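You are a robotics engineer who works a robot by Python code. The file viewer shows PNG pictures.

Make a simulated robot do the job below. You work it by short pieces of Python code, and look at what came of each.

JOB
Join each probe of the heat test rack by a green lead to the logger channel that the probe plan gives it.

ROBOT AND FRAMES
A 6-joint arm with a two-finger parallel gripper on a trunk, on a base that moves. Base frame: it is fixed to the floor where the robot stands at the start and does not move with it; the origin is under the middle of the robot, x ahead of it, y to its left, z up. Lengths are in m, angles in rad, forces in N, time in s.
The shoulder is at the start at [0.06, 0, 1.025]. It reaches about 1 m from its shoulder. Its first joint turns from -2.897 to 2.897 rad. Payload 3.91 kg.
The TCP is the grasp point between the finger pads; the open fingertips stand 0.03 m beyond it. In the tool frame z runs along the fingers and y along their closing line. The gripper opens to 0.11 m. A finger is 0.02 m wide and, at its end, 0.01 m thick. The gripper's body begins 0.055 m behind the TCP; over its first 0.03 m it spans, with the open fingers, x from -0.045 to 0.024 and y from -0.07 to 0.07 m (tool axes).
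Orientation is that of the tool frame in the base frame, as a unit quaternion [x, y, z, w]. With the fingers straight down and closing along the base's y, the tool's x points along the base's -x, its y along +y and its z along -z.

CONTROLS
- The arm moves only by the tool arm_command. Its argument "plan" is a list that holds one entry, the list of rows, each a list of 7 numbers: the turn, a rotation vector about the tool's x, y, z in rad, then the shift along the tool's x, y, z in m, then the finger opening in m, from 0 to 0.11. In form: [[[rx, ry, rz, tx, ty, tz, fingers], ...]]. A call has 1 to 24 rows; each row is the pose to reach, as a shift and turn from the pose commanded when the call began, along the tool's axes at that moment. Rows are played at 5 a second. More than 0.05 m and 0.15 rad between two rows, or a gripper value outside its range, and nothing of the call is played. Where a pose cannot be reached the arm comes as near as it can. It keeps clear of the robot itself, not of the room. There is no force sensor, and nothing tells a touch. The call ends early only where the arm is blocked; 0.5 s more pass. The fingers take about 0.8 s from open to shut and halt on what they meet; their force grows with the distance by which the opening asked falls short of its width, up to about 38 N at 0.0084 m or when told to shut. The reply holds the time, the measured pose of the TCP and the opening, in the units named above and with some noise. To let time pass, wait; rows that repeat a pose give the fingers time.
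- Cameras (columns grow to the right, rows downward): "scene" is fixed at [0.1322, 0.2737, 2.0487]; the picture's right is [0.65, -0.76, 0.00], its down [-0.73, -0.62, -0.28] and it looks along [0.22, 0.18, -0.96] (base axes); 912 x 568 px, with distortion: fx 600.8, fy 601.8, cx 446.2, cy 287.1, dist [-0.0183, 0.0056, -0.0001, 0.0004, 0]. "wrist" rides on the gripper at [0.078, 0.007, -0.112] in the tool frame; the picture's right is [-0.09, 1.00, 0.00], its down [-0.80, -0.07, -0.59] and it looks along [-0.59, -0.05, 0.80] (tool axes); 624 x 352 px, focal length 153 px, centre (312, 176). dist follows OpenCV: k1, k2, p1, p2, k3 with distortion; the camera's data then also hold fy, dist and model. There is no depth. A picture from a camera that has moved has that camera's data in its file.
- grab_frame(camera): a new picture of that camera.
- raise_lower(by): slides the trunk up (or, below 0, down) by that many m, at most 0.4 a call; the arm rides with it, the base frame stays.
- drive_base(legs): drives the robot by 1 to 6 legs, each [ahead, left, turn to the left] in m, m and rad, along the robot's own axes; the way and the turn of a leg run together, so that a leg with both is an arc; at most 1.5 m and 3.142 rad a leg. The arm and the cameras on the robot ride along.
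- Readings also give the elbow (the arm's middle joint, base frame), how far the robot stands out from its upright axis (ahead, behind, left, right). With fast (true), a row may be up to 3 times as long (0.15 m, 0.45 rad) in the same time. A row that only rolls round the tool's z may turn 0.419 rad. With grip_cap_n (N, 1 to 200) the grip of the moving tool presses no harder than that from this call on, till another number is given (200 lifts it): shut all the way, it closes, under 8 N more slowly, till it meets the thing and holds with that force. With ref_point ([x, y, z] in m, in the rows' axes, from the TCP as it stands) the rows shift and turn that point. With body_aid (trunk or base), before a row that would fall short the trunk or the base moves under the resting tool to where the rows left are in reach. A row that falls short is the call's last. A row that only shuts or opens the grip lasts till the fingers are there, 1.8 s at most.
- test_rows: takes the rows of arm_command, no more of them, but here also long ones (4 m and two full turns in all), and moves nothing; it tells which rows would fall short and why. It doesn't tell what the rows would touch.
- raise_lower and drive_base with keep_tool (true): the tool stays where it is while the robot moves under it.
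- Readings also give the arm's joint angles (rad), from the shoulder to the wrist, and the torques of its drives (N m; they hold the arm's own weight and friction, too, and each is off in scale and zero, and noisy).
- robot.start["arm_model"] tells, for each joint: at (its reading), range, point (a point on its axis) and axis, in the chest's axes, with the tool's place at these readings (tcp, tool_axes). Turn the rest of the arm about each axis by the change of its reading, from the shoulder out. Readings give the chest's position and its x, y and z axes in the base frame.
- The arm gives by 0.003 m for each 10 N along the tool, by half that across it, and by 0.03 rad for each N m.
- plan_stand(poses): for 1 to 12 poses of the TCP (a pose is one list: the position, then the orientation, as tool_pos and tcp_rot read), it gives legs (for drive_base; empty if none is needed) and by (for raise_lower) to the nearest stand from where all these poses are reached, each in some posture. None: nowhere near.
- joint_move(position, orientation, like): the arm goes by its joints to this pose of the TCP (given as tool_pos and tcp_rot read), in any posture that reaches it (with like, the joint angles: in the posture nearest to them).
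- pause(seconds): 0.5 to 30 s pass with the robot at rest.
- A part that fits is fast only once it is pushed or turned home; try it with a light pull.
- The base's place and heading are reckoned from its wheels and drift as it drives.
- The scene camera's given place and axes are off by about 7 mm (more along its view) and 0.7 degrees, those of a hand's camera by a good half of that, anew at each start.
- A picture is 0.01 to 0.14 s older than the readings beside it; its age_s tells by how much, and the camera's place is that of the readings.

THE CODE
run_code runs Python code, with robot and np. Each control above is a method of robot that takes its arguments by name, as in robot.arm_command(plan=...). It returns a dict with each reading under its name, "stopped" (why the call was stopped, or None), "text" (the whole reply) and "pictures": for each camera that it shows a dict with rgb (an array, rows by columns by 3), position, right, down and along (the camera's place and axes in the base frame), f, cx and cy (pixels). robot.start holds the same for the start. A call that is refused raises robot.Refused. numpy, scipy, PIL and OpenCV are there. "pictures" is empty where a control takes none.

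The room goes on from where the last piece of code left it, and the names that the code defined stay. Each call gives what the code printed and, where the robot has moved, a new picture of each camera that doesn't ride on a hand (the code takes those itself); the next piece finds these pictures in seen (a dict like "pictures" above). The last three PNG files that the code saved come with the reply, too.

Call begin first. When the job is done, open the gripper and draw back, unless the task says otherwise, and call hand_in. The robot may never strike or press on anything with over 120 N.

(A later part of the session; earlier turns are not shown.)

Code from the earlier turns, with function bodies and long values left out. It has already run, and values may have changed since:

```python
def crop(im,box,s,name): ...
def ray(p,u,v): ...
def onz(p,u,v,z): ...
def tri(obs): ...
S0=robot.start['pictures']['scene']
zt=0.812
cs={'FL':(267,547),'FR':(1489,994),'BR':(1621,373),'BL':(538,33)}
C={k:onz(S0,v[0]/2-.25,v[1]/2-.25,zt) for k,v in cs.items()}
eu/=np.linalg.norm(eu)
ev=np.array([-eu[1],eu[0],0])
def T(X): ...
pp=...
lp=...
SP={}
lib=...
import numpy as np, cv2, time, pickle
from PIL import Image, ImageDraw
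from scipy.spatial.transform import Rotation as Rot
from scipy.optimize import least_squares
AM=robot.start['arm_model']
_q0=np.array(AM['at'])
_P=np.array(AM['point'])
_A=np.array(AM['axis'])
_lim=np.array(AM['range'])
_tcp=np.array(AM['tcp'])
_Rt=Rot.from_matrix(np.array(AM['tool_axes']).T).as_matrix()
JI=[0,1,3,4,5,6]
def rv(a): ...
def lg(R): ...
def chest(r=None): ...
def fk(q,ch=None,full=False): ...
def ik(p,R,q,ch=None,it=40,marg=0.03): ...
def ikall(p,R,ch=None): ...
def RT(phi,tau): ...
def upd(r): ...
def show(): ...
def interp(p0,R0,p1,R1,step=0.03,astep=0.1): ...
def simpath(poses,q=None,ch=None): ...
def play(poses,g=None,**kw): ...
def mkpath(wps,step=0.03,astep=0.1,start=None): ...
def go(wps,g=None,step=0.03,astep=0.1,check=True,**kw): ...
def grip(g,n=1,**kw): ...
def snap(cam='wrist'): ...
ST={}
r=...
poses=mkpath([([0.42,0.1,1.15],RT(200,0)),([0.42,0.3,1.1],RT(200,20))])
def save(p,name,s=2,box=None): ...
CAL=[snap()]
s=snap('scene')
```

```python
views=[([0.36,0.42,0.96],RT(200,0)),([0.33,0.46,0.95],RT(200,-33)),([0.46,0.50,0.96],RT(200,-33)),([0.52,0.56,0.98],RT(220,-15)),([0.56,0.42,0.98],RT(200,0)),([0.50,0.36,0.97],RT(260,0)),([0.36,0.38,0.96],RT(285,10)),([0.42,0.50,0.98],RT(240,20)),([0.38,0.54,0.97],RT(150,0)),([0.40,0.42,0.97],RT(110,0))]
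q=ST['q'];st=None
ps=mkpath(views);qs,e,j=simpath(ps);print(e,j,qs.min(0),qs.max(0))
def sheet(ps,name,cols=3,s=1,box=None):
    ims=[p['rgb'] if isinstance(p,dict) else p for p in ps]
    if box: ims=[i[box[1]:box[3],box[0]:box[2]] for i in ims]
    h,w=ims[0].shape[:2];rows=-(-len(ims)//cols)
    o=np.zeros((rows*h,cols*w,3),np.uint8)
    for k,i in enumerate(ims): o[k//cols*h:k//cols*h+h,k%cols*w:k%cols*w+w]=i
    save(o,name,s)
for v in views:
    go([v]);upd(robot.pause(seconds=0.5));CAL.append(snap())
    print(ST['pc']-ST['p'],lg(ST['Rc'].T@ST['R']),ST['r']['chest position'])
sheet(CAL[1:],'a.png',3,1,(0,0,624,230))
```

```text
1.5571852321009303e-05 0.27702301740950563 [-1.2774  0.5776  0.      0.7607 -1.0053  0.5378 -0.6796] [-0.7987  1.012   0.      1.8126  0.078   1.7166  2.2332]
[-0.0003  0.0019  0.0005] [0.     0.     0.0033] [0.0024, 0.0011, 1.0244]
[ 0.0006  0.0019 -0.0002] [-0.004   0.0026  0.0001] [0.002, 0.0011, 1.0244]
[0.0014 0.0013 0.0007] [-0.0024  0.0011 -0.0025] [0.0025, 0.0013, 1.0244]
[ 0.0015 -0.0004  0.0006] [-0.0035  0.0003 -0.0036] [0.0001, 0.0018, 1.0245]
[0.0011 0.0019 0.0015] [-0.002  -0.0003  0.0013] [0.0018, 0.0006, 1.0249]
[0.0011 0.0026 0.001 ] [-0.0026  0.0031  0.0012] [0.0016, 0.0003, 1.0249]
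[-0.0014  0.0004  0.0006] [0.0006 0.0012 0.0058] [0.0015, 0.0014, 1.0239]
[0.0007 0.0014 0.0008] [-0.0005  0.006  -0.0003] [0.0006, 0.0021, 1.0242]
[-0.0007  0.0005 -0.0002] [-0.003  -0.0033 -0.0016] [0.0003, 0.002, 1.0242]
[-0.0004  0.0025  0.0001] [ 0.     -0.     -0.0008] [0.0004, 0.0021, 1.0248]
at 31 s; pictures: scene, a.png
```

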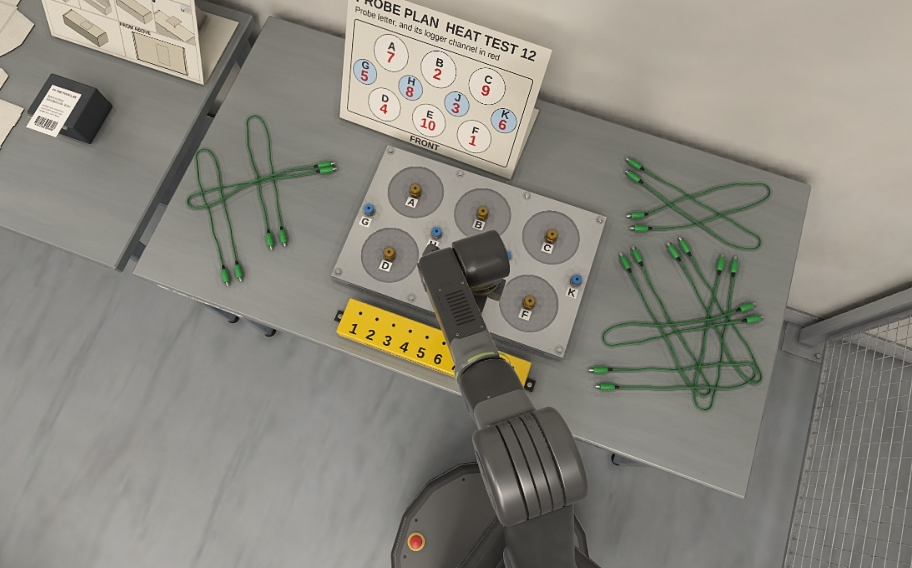

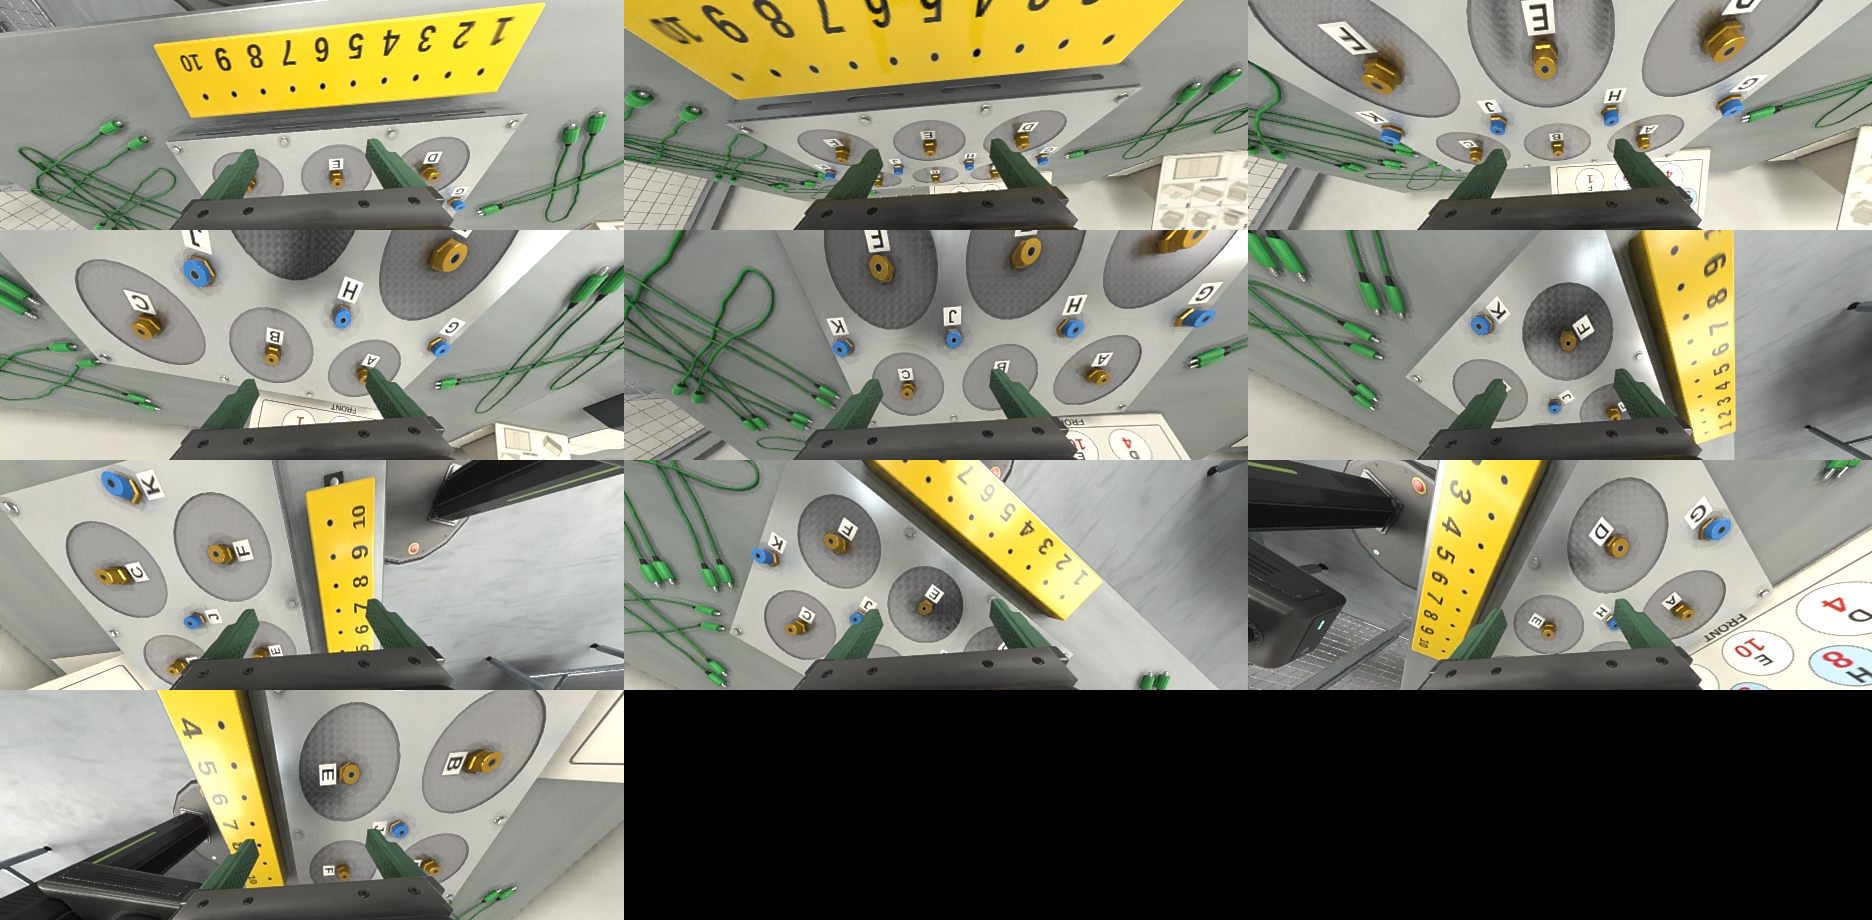

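```python
lib2=r'''
def proj(p,X):
    X=np.atleast_2d(X)-p['position'];z=X@p['along'];x=X@p['right']/z;y=X@p['down']/z
    if 'dist' in p:
        k1,k2,p1,p2,k3=p['dist'];r2=x*x+y*y;s=1+k1*r2+k2*r2*r2+k3*r2**3
        x,y=x*s+2*p1*x*y+p2*(r2+2*x*x),y*s+p1*(r2+2*y*y)+2*p2*x*y
    o=np.stack([p['f']*x+p['cx'],p.get('fy',p['f'])*y+p['cy']],1);o[z<0.005]=-9999
    return o.squeeze()
def corr(p,c):
    # c: rot(3), trans(3) in camera axes, dlogf, dcx, dcy
    M=Rot.from_matrix(np.stack([p['right'],p['down'],p['along']],1)).as_matrix();o=dict(p)
    o['position']=p['position']+M@c[3:6];M=M@rv(np.array(c[:3]));o['right'],o['down'],o['along']=M.T
    if len(c)>6:
        o['f']=p['f']*(1+c[6]);o['fy']=p.get('fy',p['f'])*(1+c[6]);o['cx']=p['cx']+c[7];o['cy']=p['cy']+c[8]
    return o
def rect(p,X,half=0.02,res=0.0004,e1=np.array([1.,0,0]),e2=np.array([0,1.,0]),half2=None):
    n=int(round(half/res));n2=int(round((half2 or half)/res));a,b=np.meshgrid(np.arange(-n,n+1)*res,np.arange(n2,-n2-1,-1)*res)
    uv=proj(p,X+a.reshape(-1,1)*e1+b.reshape(-1,1)*e2).reshape(2*n2+1,2*n+1,2).astype(np.float32)
    return cv2.remap(p['rgb'],uv[...,0],uv[...,1],cv2.INTER_CUBIC),uv
def findhole(p,X,kind,search=0.012):
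    res=0.0004;im,uv=rect(p,X,search+0.012,res);f=im.astype(np.float32)
    ch=(f[...,2]-0.6*f[...,0]) if kind=='blue' else (f[...,0]-0.8*f[...,2])
    n=im.shape[0]//2;yy,xx=np.mgrid[-20:21,-20:21]*res;rr=np.hypot(xx,yy)
    inner=(rr<0.0026).astype(np.float32);cin=cv2.filter2D(ch,-1,inner/inner.sum());secs=[]
    for k in range(8):
        a=(np.arctan2(yy,xx)/(2*np.pi)*8-k)%8;m=((rr>0.0045)&(rr<0.0072)&(a<1)).astype(np.float32);secs.append(cv2.filter2D(ch,-1,m/m.sum()))
    secs=np.array(secs);sc=0.5*(secs.min(0)+secs.mean(0))-cin
    Y,Xx=np.mgrid[-n:n+1,-n:n+1]*res;sc2=np.where((np.hypot(Xx,Y)<search)&(secs.min(0)>cin+8),sc,-1)
    i,j=np.unravel_index(sc2.argmax(),sc.shape)
    if sc2[i,j]<0: return None
    bg=secs[:,i,j].mean();cx,cy=Xx[i,j],Y[i,j]
    for it in range(5):
        w=np.clip(bg-ch-0.2*(bg-cin[i,j]),0,None)*np.clip((0.0052-np.hypot(Xx-cx,Y-cy))/0.001,0,1)
        cx,cy=(w*Xx).sum()/w.sum(),(w*Y).sum()/w.sum()
    Xh=X+np.array([cx,-cy,0])
    return proj(p,Xh),float(sc2[i,j]),Xh
KIND={k:('blue' if k in 'GHJK' else 'y') for k in 'ABCDEFGHJK'};KIND.update({k:'y' for k in range(1,11)})
'''
open('lib2.py','w').write(lib2);exec(lib2)
SK={k:onz(S0,*SP[k],0.87 if k in pp else 0.86) for k in SP}
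def collect(SK,cw,cs,search,thr=25):
    obs=[]
    for i,p in enumerate(CAL+[S0]):
        pc=corr(p,cs if p is S0 else cw)
        for k,X in SK.items():
            u,v=proj(pc,X)
            if p is not S0 and not(12<u<612 and 8<v<185): continue
            if p is not S0 and np.linalg.norm(X-p['position'])>0.36: continue
            h=findhole(pc,X,KIND[k],search)
            if h and h[1]>thr: obs.append((i,k,h[0],h[1]))
    return obs
def ba(obs,SK,cw,cs,perview=False):
    ks=list(SK);V=CAL+[S0]
    def un(x): return x[:9],x[9:15],{k:x[15+3*i:18+3*i] for i,k in enumerate(ks)}
    def f(x):
        cw,cs,S=un(x);P=[corr(p,cs if p is S0 else cw) for p in V]
        r=[proj(P[i],S[k])-uv for i,k,uv,_ in obs]
        return np.r_[np.concatenate(r),cw[:3]/0.05,cw[3:6]/0.02,cw[6]/0.02,cw[7:9]/2,cs[:3]/0.05,cs[3:]/0.03,(x[15:]-x0[15:])/0.1]
    x0=np.r_[cw,cs,np.concatenate([SK[k] for k in ks])]
    s=least_squares(f,x0,loss='soft_l1',f_scale=0.4,x_scale='jac')
    return (*un(s.x),s.fun[:2*len(obs)].reshape(-1,2))
cw=np.zeros(9);cs=np.zeros(6)
for sr in (0.015,0.008,0.004):
    obs=collect(SK,cw,cs,sr);cw,cs,SK,res=ba(obs,SK,cw,cs)
    print(len(obs),np.median(np.linalg.norm(res,axis=1)),cw,cs)
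for k in SK: print(k,SK[k],sum(o[1]==k for o in obs))
for i in range(len(CAL)+1):
    m=np.array([o[0]==i for o in obs]);print(i,m.sum(),res[m].mean(0),res[m].std(0))
```

```text
113 0.27141527343310917 [ 0.0045  0.003  -0.0019  0.0023  0.0032  0.0042  0.0008  0.5399 -0.8762] [-0.0033 -0.0039  0.0125  0.0128  0.0016  0.0049]
124 0.3171478271303918 [ 0.0031  0.0023  0.0001  0.0024  0.0034  0.0042 -0.0016  0.4916 -0.6107] [-0.0035  0.0028  0.013   0.0045  0.0012  0.0027]
123 0.2962285493841232 [ 0.0022  0.0028  0.0001  0.0023  0.0033  0.0041 -0.0015  0.5745 -0.4957] [-0.0025  0.0098  0.0115 -0.0041  0.0023  0.002 ]
A [0.5233 0.6774 0.8792] 3
B [0.5746 0.5339 0.8793] 3
C [0.6255 0.3903 0.8793] 6
D [0.38   0.6273 0.8787] 5
E [0.4305 0.4832 0.8797] 8
F [0.4812 0.34   0.88  ] 7
G [0.4263 0.7239 0.8794] 4
H [0.4771 0.5803 0.8795] 4
J [0.5279 0.437  0.8796] 8
K [0.5991 0.2959 0.8358] 3
1 [0.2468 0.5897 0.8617] 4
2 [0.259  0.5563 0.8611] 6
3 [0.271  0.5224 0.8611] 6
4 [0.2832 0.4884 0.8607] 8
5 [0.2952 0.4544 0.8609] 8
6 [0.3072 0.4204 0.8608] 9
7 [0.3192 0.3864 0.8609] 9
8 [0.3312 0.3524 0.8611] 8
9 [0.3432 0.3183 0.8612] 8
10 [0.3551 0.2844 0.8613] 6
0 11 [-0.1642  0.0332] [0.1493 0.0588]
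1 12 [0.07   0.4407] [0.1862 0.1575]
2 10 [0.1511 0.0193] [0.1587 0.0235]
3 6 [-0.6909 -0.0431] [0.5727 0.0555]
4 6 [ 0.2425 -0.1175] [0.3337 0.1314]
5 6 [0.2279 0.4628] [0.1023 0.1694]
6 10 [ 0.0511 -0.6139] [0.2436 0.5626]
7 9 [0.3311 0.052 ] [0.1    0.3625]
8 12 [-0.2095  0.0025] [0.0836 0.1291]
9 12 [-0.1748 -0.3141] [0.23   0.1537]
10 9 [-0.0022 -0.0221] [0.2188 0.0977]
11 20 [-0.0003 -0.0627] [0.0691 0.3771]
at 31 s; pictures: none, as the robot has not moved
```

```python
SK['K']=2*SK['J']-SK['H']
cw[6:]=0
def ba(obs,SK,cw,cs):
    ks=list(SK);V=CAL+[S0];nv=len(CAL);m=15+3*len(ks)
    def un(x): return x[:9],x[9:15],{k:x[15+3*i:18+3*i] for i,k in enumerate(ks)}
    def f(x):
        cw,cs,S=un(x);pv=x[m:].reshape(-1,6);P=[corr(p,cs) if p is S0 else corr(corr(p,cw),pv[i]) for i,p in enumerate(V)]
        r=[(proj(P[i],S[k])-uv)/0.12 for i,k,uv,_ in obs]
        return np.r_[np.concatenate(r),cw[:3]/0.01,cw[3:6]/0.01,cw[6]/0.003,cw[7:9]/0.3,cs[:3]/0.02,cs[3:]/0.01,(pv/np.array([.0015]*3+[.0005]*3)).ravel()]
    x0=np.r_[cw,cs,np.concatenate([SK[k] for k in ks]),np.zeros(6*nv)]
    s=least_squares(f,x0,loss='soft_l1',f_scale=2,x_scale='jac',max_nfev=30)
    return (*un(s.x),s.fun[:2*len(obs)].reshape(-1,2)*.12,s.x[m:].reshape(-1,6))
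for sr in (0.005,0.003):
    obs=collect(SK,cw,cs,sr);cw,cs,SK,res,pv=ba(obs,SK,cw,cs)
    print(len(obs),np.median(np.linalg.norm(res,axis=1)),np.abs(res).max(),cw,cs)
for k in SK: print(k,SK[k],sum(o[1]==k for o in obs))
print(pv*1000)
go([([0.40,0.30,1.0],RT(200,0))],g=0.0);grip(0.0,3);show()
G0=snap();save(G0,'a.png',8,(250,110,380,220))
grip(0.03,4);G1=snap();save(G1,'b.png',8,(250,110,380,220));show()
```

```text
126 0.027491494034440844 0.09197126396830413 [ 0.0007  0.0028  0.0017  0.0009  0.0031  0.0037  0.0002 -0.4167 -0.3393] [-0.0047  0.0041  0.0137  0.0028 -0.0002  0.0034]
126 0.027246060701123356 0.08864490566810446 [ 0.0007  0.0028  0.0017  0.0009  0.0031  0.0037  0.0003 -0.4148 -0.3378] [-0.0047  0.0041  0.0136  0.0029 -0.0002  0.0034]
A [0.5232 0.6772 0.8798] 3
B [0.5738 0.5337 0.8796] 3
C [0.6244 0.3903 0.8797] 6
D [0.3798 0.6267 0.8796] 5
E [0.4304 0.4831 0.8796] 8
F [0.4811 0.3397 0.8796] 7
G [0.4262 0.7236 0.8796] 4
H [0.4768 0.5801 0.8797] 4
J [0.5274 0.4367 0.8797] 8
K [0.578  0.2934 0.8797] 6
1 [0.2471 0.5903 0.8611] 4
2 [0.2591 0.5565 0.861 ] 6
3 [0.2711 0.5225 0.861 ] 6
4 [0.2831 0.4885 0.8609] 8
5 [0.2951 0.4545 0.861 ] 8
6 [0.3071 0.4206 0.8609] 9
7 [0.3191 0.3866 0.861 ] 9
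8 [0.331  0.3526 0.8611] 8
9 [0.343  0.3187 0.861 ] 8
10 [0.355  0.2847 0.861 ] 6
[[ 0.161  -0.4586 -0.2412 -0.3171  0.0009 -0.0728]
 [-0.6807 -0.5301  0.0774  0.5361  0.1385  0.5821]
 [-0.1623  1.4278  0.4336  0.2795 -0.0392  0.323 ]
 [ 0.1609 -0.7711 -0.4534 -0.2134 -0.2006  0.3548]
 [ 0.2695  1.062   0.7747  0.0782  0.0428 -0.7439]
 [-0.4214 -0.2347  0.5301  0.3468  0.2017 -0.1173]
 [ 0.38   -0.0459 -0.721  -0.4375 -0.3468 -0.872 ]
 [-1.0659  1.2618 -0.2756  0.3054  0.264   0.1154]
 [ 0.6387 -1.0337  0.3158 -0.0904  0.0033  0.3542]
 [ 0.8276 -0.2404 -0.0136 -0.2216 -0.0143 -0.1072]
 [-0.1258 -0.1717 -0.3803 -0.2243 -0.0517 -0.0345]]
t 35.6 p [0.4004 0.2992 1.001 ] w 0.0 q [-0.864  0.494  0.     1.593  0.002  1.058  0.52 ] tq [-0.43, -21.12, 0.11, -8.55, -0.89, 0.05, -0.01]
t 37.0 p [0.4004 0.2992 1.0007] w 0.0302 q [-0.866  0.492  0.     1.597  0.     1.052  0.517] tq [-0.5, -21.21, 0.16, -8.37, -0.93, 0.06, -0.01]
at 37 s; pictures: scene, a.png, b.png
```

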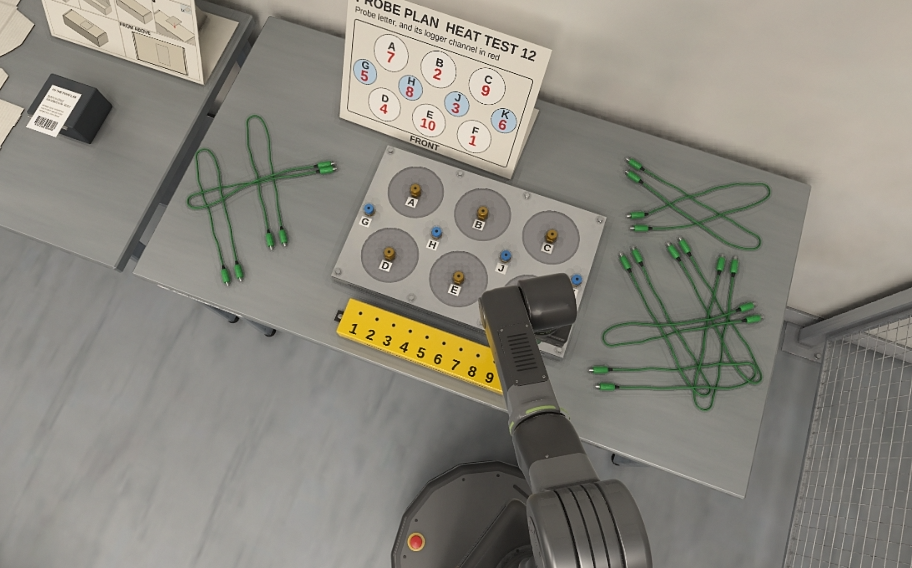

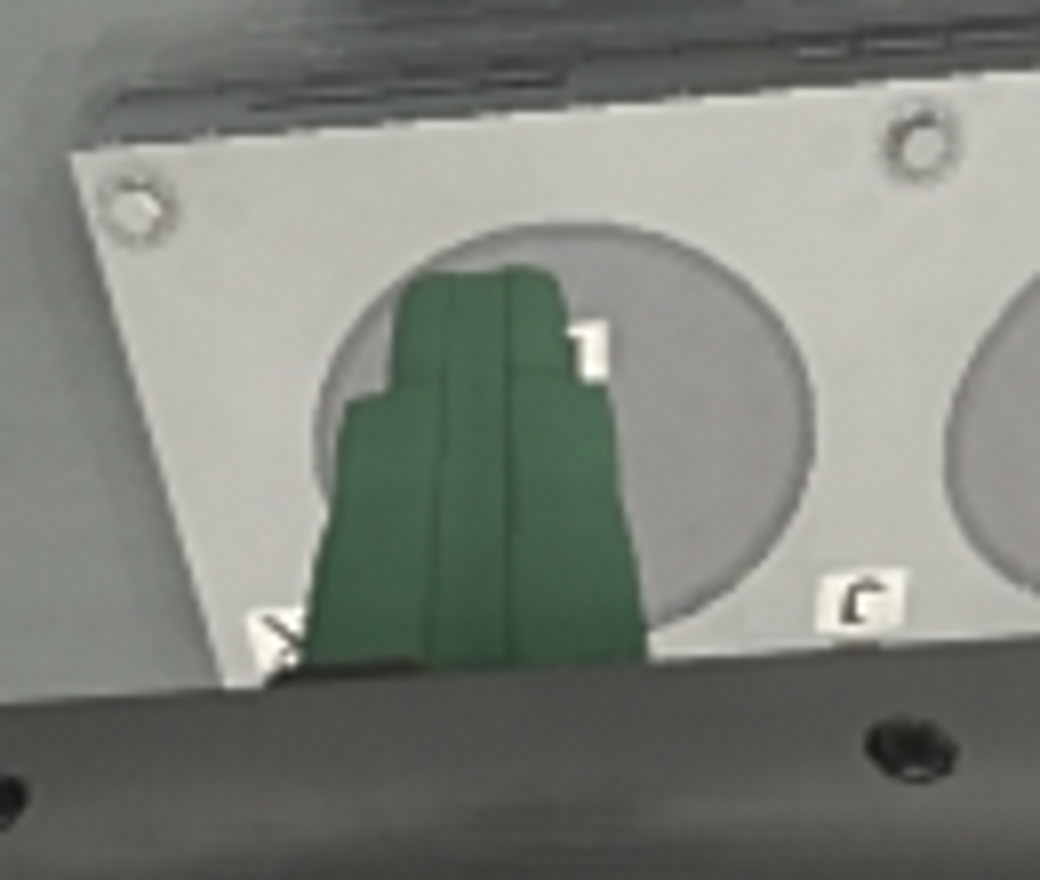

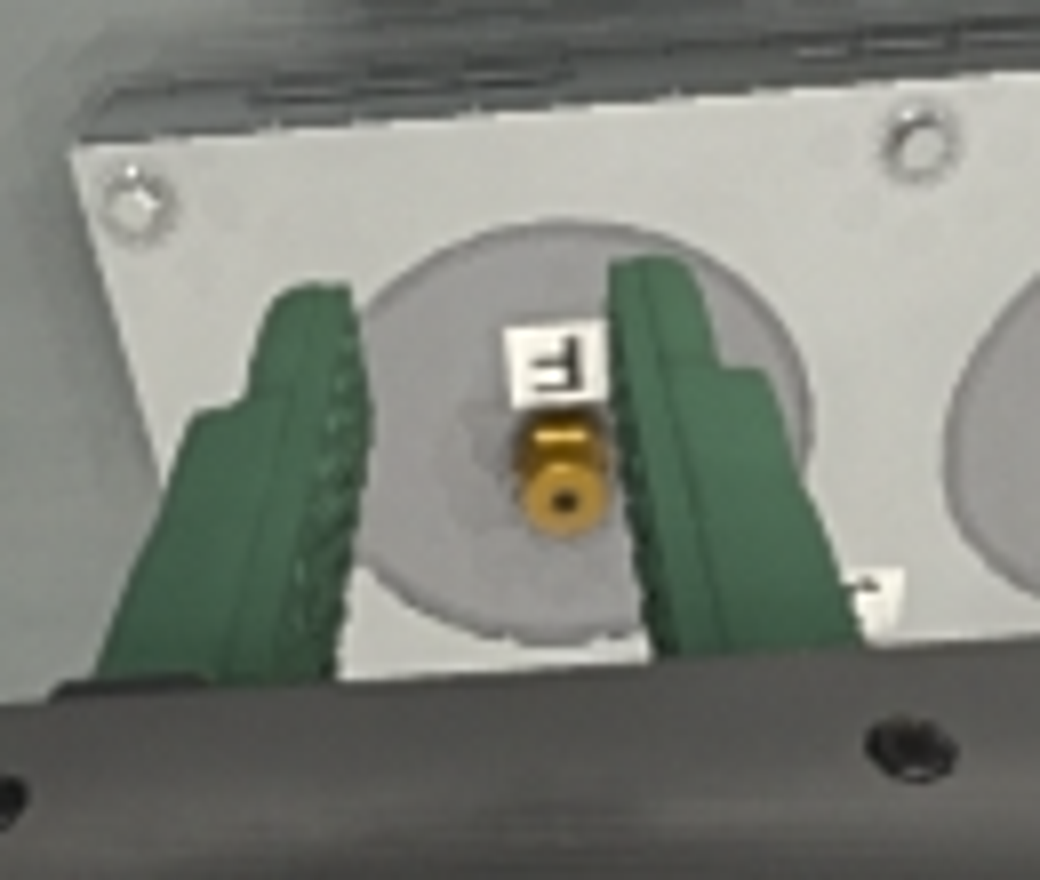

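```python
CW=cw.copy();CS=cs.copy()
pickle.dump((CW,CS,SK),open('cal.pkl','wb'))
def shot(cam='wrist'): return corr(snap(cam),CW if cam=='wrist' else CS)
def tool2w(p,X): return np.atleast_2d(X)@p['tR'].T+p['tp']
def view(p,name,box,s,pts=(),lines=()):
    I=Image.fromarray(p['rgb']).crop(box);I=I.resize((int(I.width*s),int(I.height*s)),Image.BICUBIC);d=ImageDraw.Draw(I)
    tf=lambda X:(np.atleast_2d(proj(p,X))+.5-np.array(box[:2]))*s
    for X in pts:
        for u,v in tf(X): d.ellipse([u-2,v-2,u+2,v+2],fill=(255,0,0))
    for L in lines: d.line([tuple(x) for x in tf(np.array(L))],fill=(255,0,255))
    if name: I.save(name)
    return I
g1=corr(G1,CW)
view(g1,'a.png',(270,125,350,200),10,lines=[tool2w(g1,[[.01,s*.0151,-.03],[.01,s*.0151,.03],[-.01,s*.0151,.03],[-.01,s*.0151,-.03]]) for s in (1,-1)]+[tool2w(g1,[[.01,s*.0151,.03],[.01,s*.0251,.03],[.01,s*.0251,.0]]) for s in (1,-1)])
PV=[]
for v in [([0.46,0.17,0.90],RT(220,0)),([0.46,0.13,0.89],RT(180,25)),([0.44,0.16,0.90],RT(130,30))]:
    go([v],g=0.08);upd(robot.pause(seconds=0.5));PV.append(shot())
sheet(PV,'b.png',1,3,(130,20,490,170))
```

```text
at 45 s; pictures: scene, a.png, b.png
```

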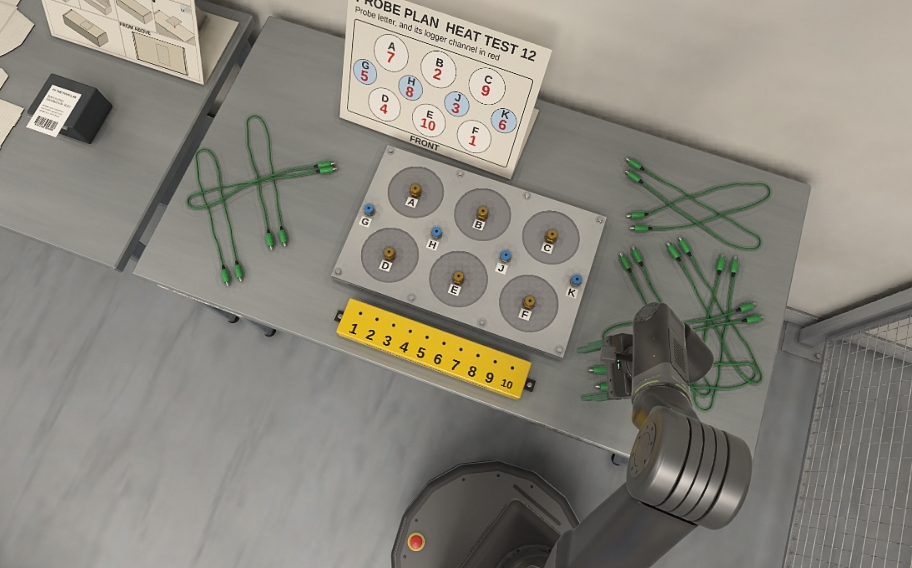

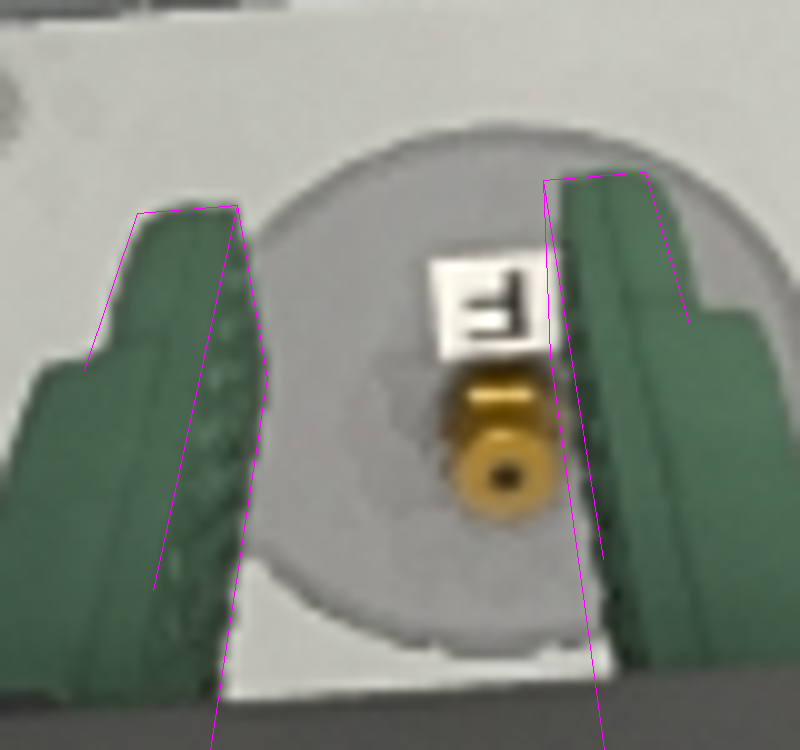

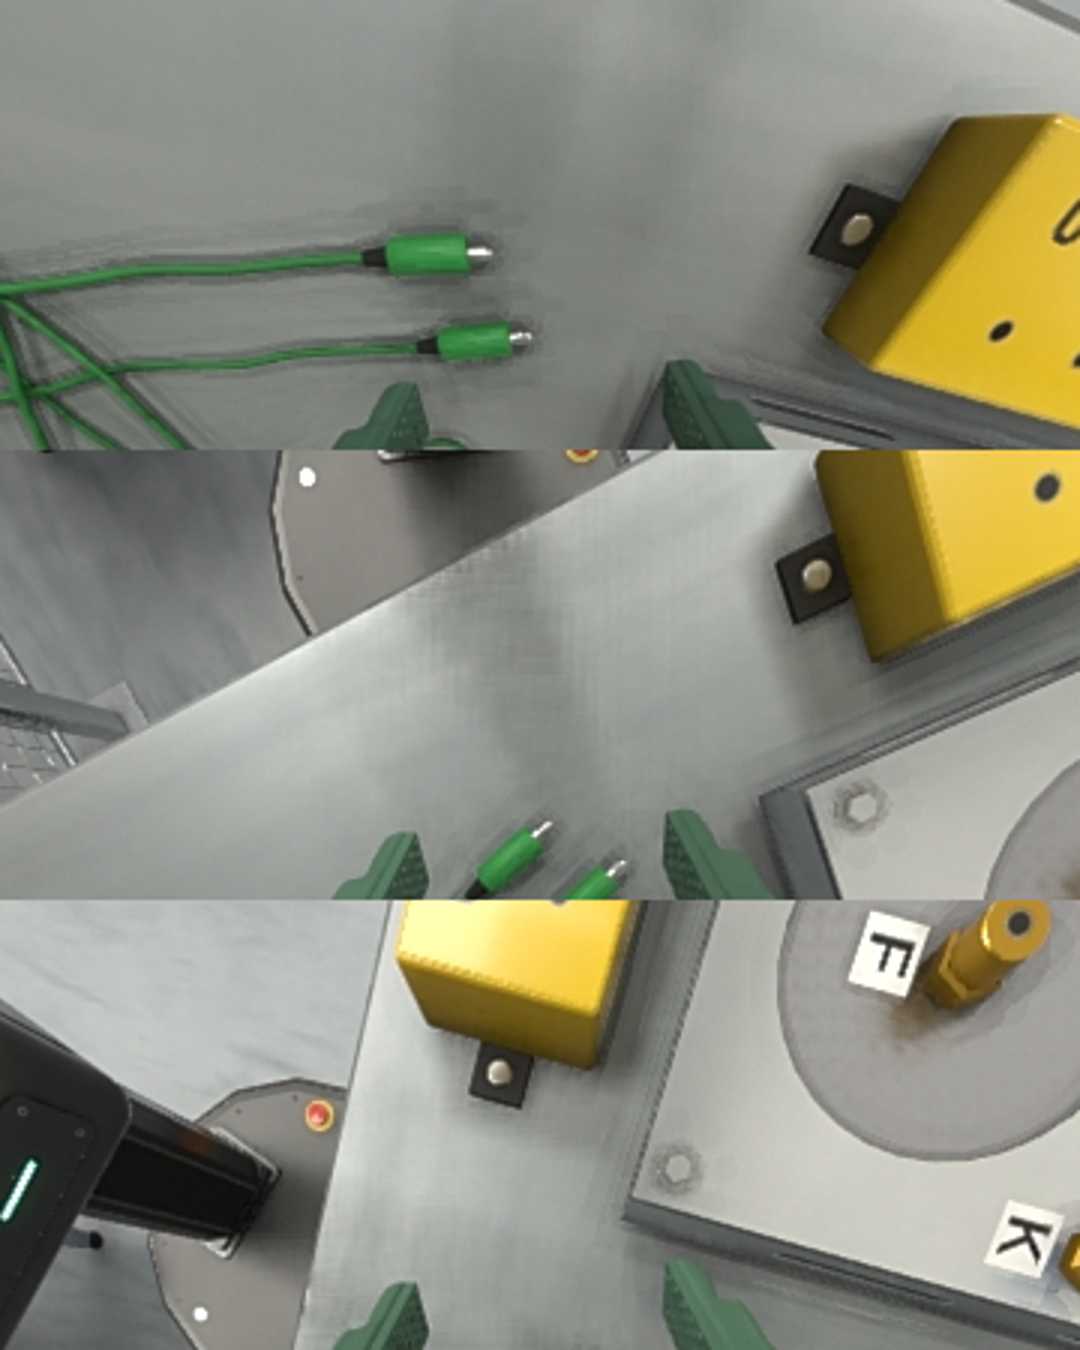

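```python
def o(i,u,v): return (PV[i],130+(u+.5)/3-.5,20+(v-450*i+.5)/3-.5)
for n,ob in [('logger foot',[o(0,823,329),o(1,873,661),o(2,591,1068)]),('rack foot',[o(1,759,797),o(2,622,1218)]),('rack top',[o(1,807,791),o(2,633,1200)]),('screw',[o(0,857,229),o(1,817,575),o(2,499,1072)]),
  ('tip1',[o(0,493,253),o(1,552,821)]),('front1',[o(0,468,254),o(1,538,837)]),('back1',[o(0,387,256),o(1,482,884)]),('tip2',[o(0,532,338),o(1,626,860)]),('front2',[o(0,510,339),o(1,613,874)])]:
    print(n,tri(ob))
s0=corr(S0,CS)
ims=[]
for p in (PV[0],PV[1],s0):
    im,uv=rect(p,np.array([0.47,0.13,0.823]),0.05,0.0002);ims.append(im)
sheet(ims,'a.png',3,1)
```

```text
logger foot (array([0.3851, 0.2672, 0.8154]), [0.00015195245012217837, 0.00035520511693448606, 0.00033355626811324687])
rack foot (array([0.4349, 0.2231, 0.8145]), [0.0002389631179223776, 0.00023896311792235279])
rack top (array([0.4355, 0.2193, 0.8622]), [5.5486380326673885e-05, 5.548638032675659e-05])
screw (array([0.355 , 0.2403, 0.8225]), [0.00036744664011631114, 0.0003539667277051528, 0.0004007104946464535])
tip1 (array([0.4381, 0.1332, 0.8251]), [3.142933832626446e-05, 3.14293383263035e-05])
front1 (array([0.4445, 0.1261, 0.8219]), [0.0004958303456491426, 0.0004958303456491356])
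back1 (array([0.4628, 0.1004, 0.8219]), [0.00024217526188612497, 0.0002421752618861343])
tip2 (array([0.4569, 0.1633, 0.8255]), [9.160015630389747e-05, 9.160015630390377e-05])
front2 (array([0.4627, 0.1569, 0.8243]), [0.0008200860978087044, 0.0008200860978088113])
at 45 s; pictures: a.png
```

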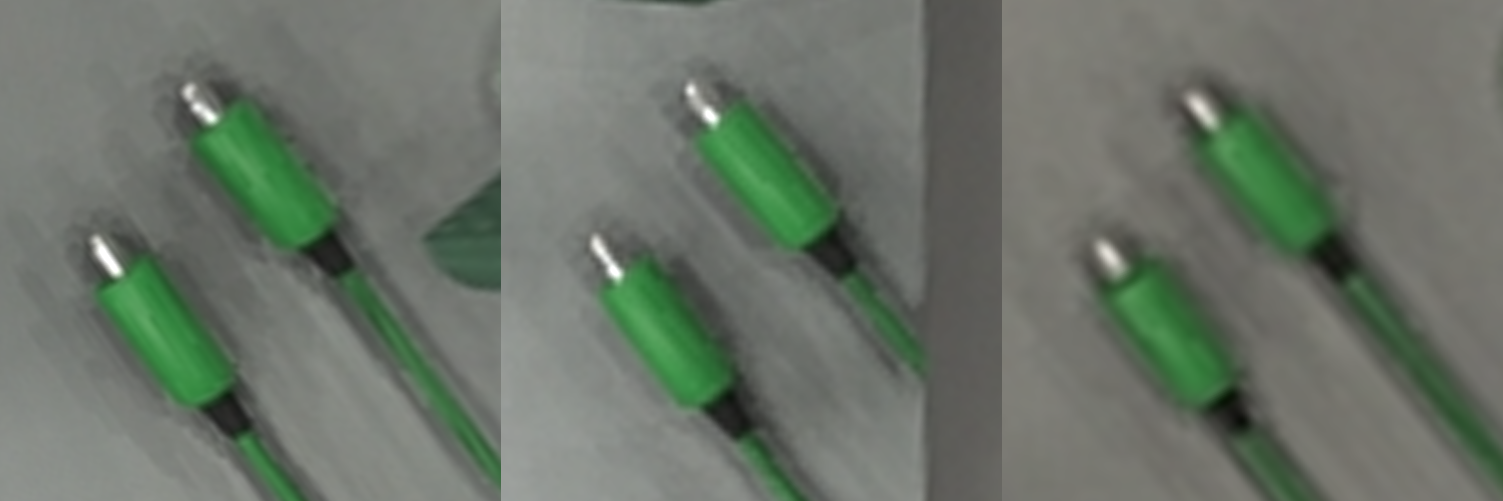

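```python
ZT=0.815;ZP=0.8223
EU=SK[10]-SK[1];EU[2]=0;EU/=np.linalg.norm(EU);EV=np.array([-EU[1],EU[0],0]);print(np.degrees(np.arctan2(EV[1],EV[0])))
def top(p,X,half=0.15,res=0.0005,half2=None): return rect(p,np.array(X,float),half,res,EU,EV,half2)[0]
PV2=[]
for v in [([0.60,-0.02,0.885],RT(200,0)),([0.72,0.10,0.885],RT(200,0)),([0.68,-0.08,0.885],RT(200,-10))]:
    go([v],g=0.11);upd(robot.pause(seconds=0.5));PV2.append(shot())
for p,n in zip(PV2,'abc'): save(p,n+'.png',4,(110,0,510,190))
```

```text
19.440725591209617
at 54 s; pictures: scene, a.png, b.png, c.png
```

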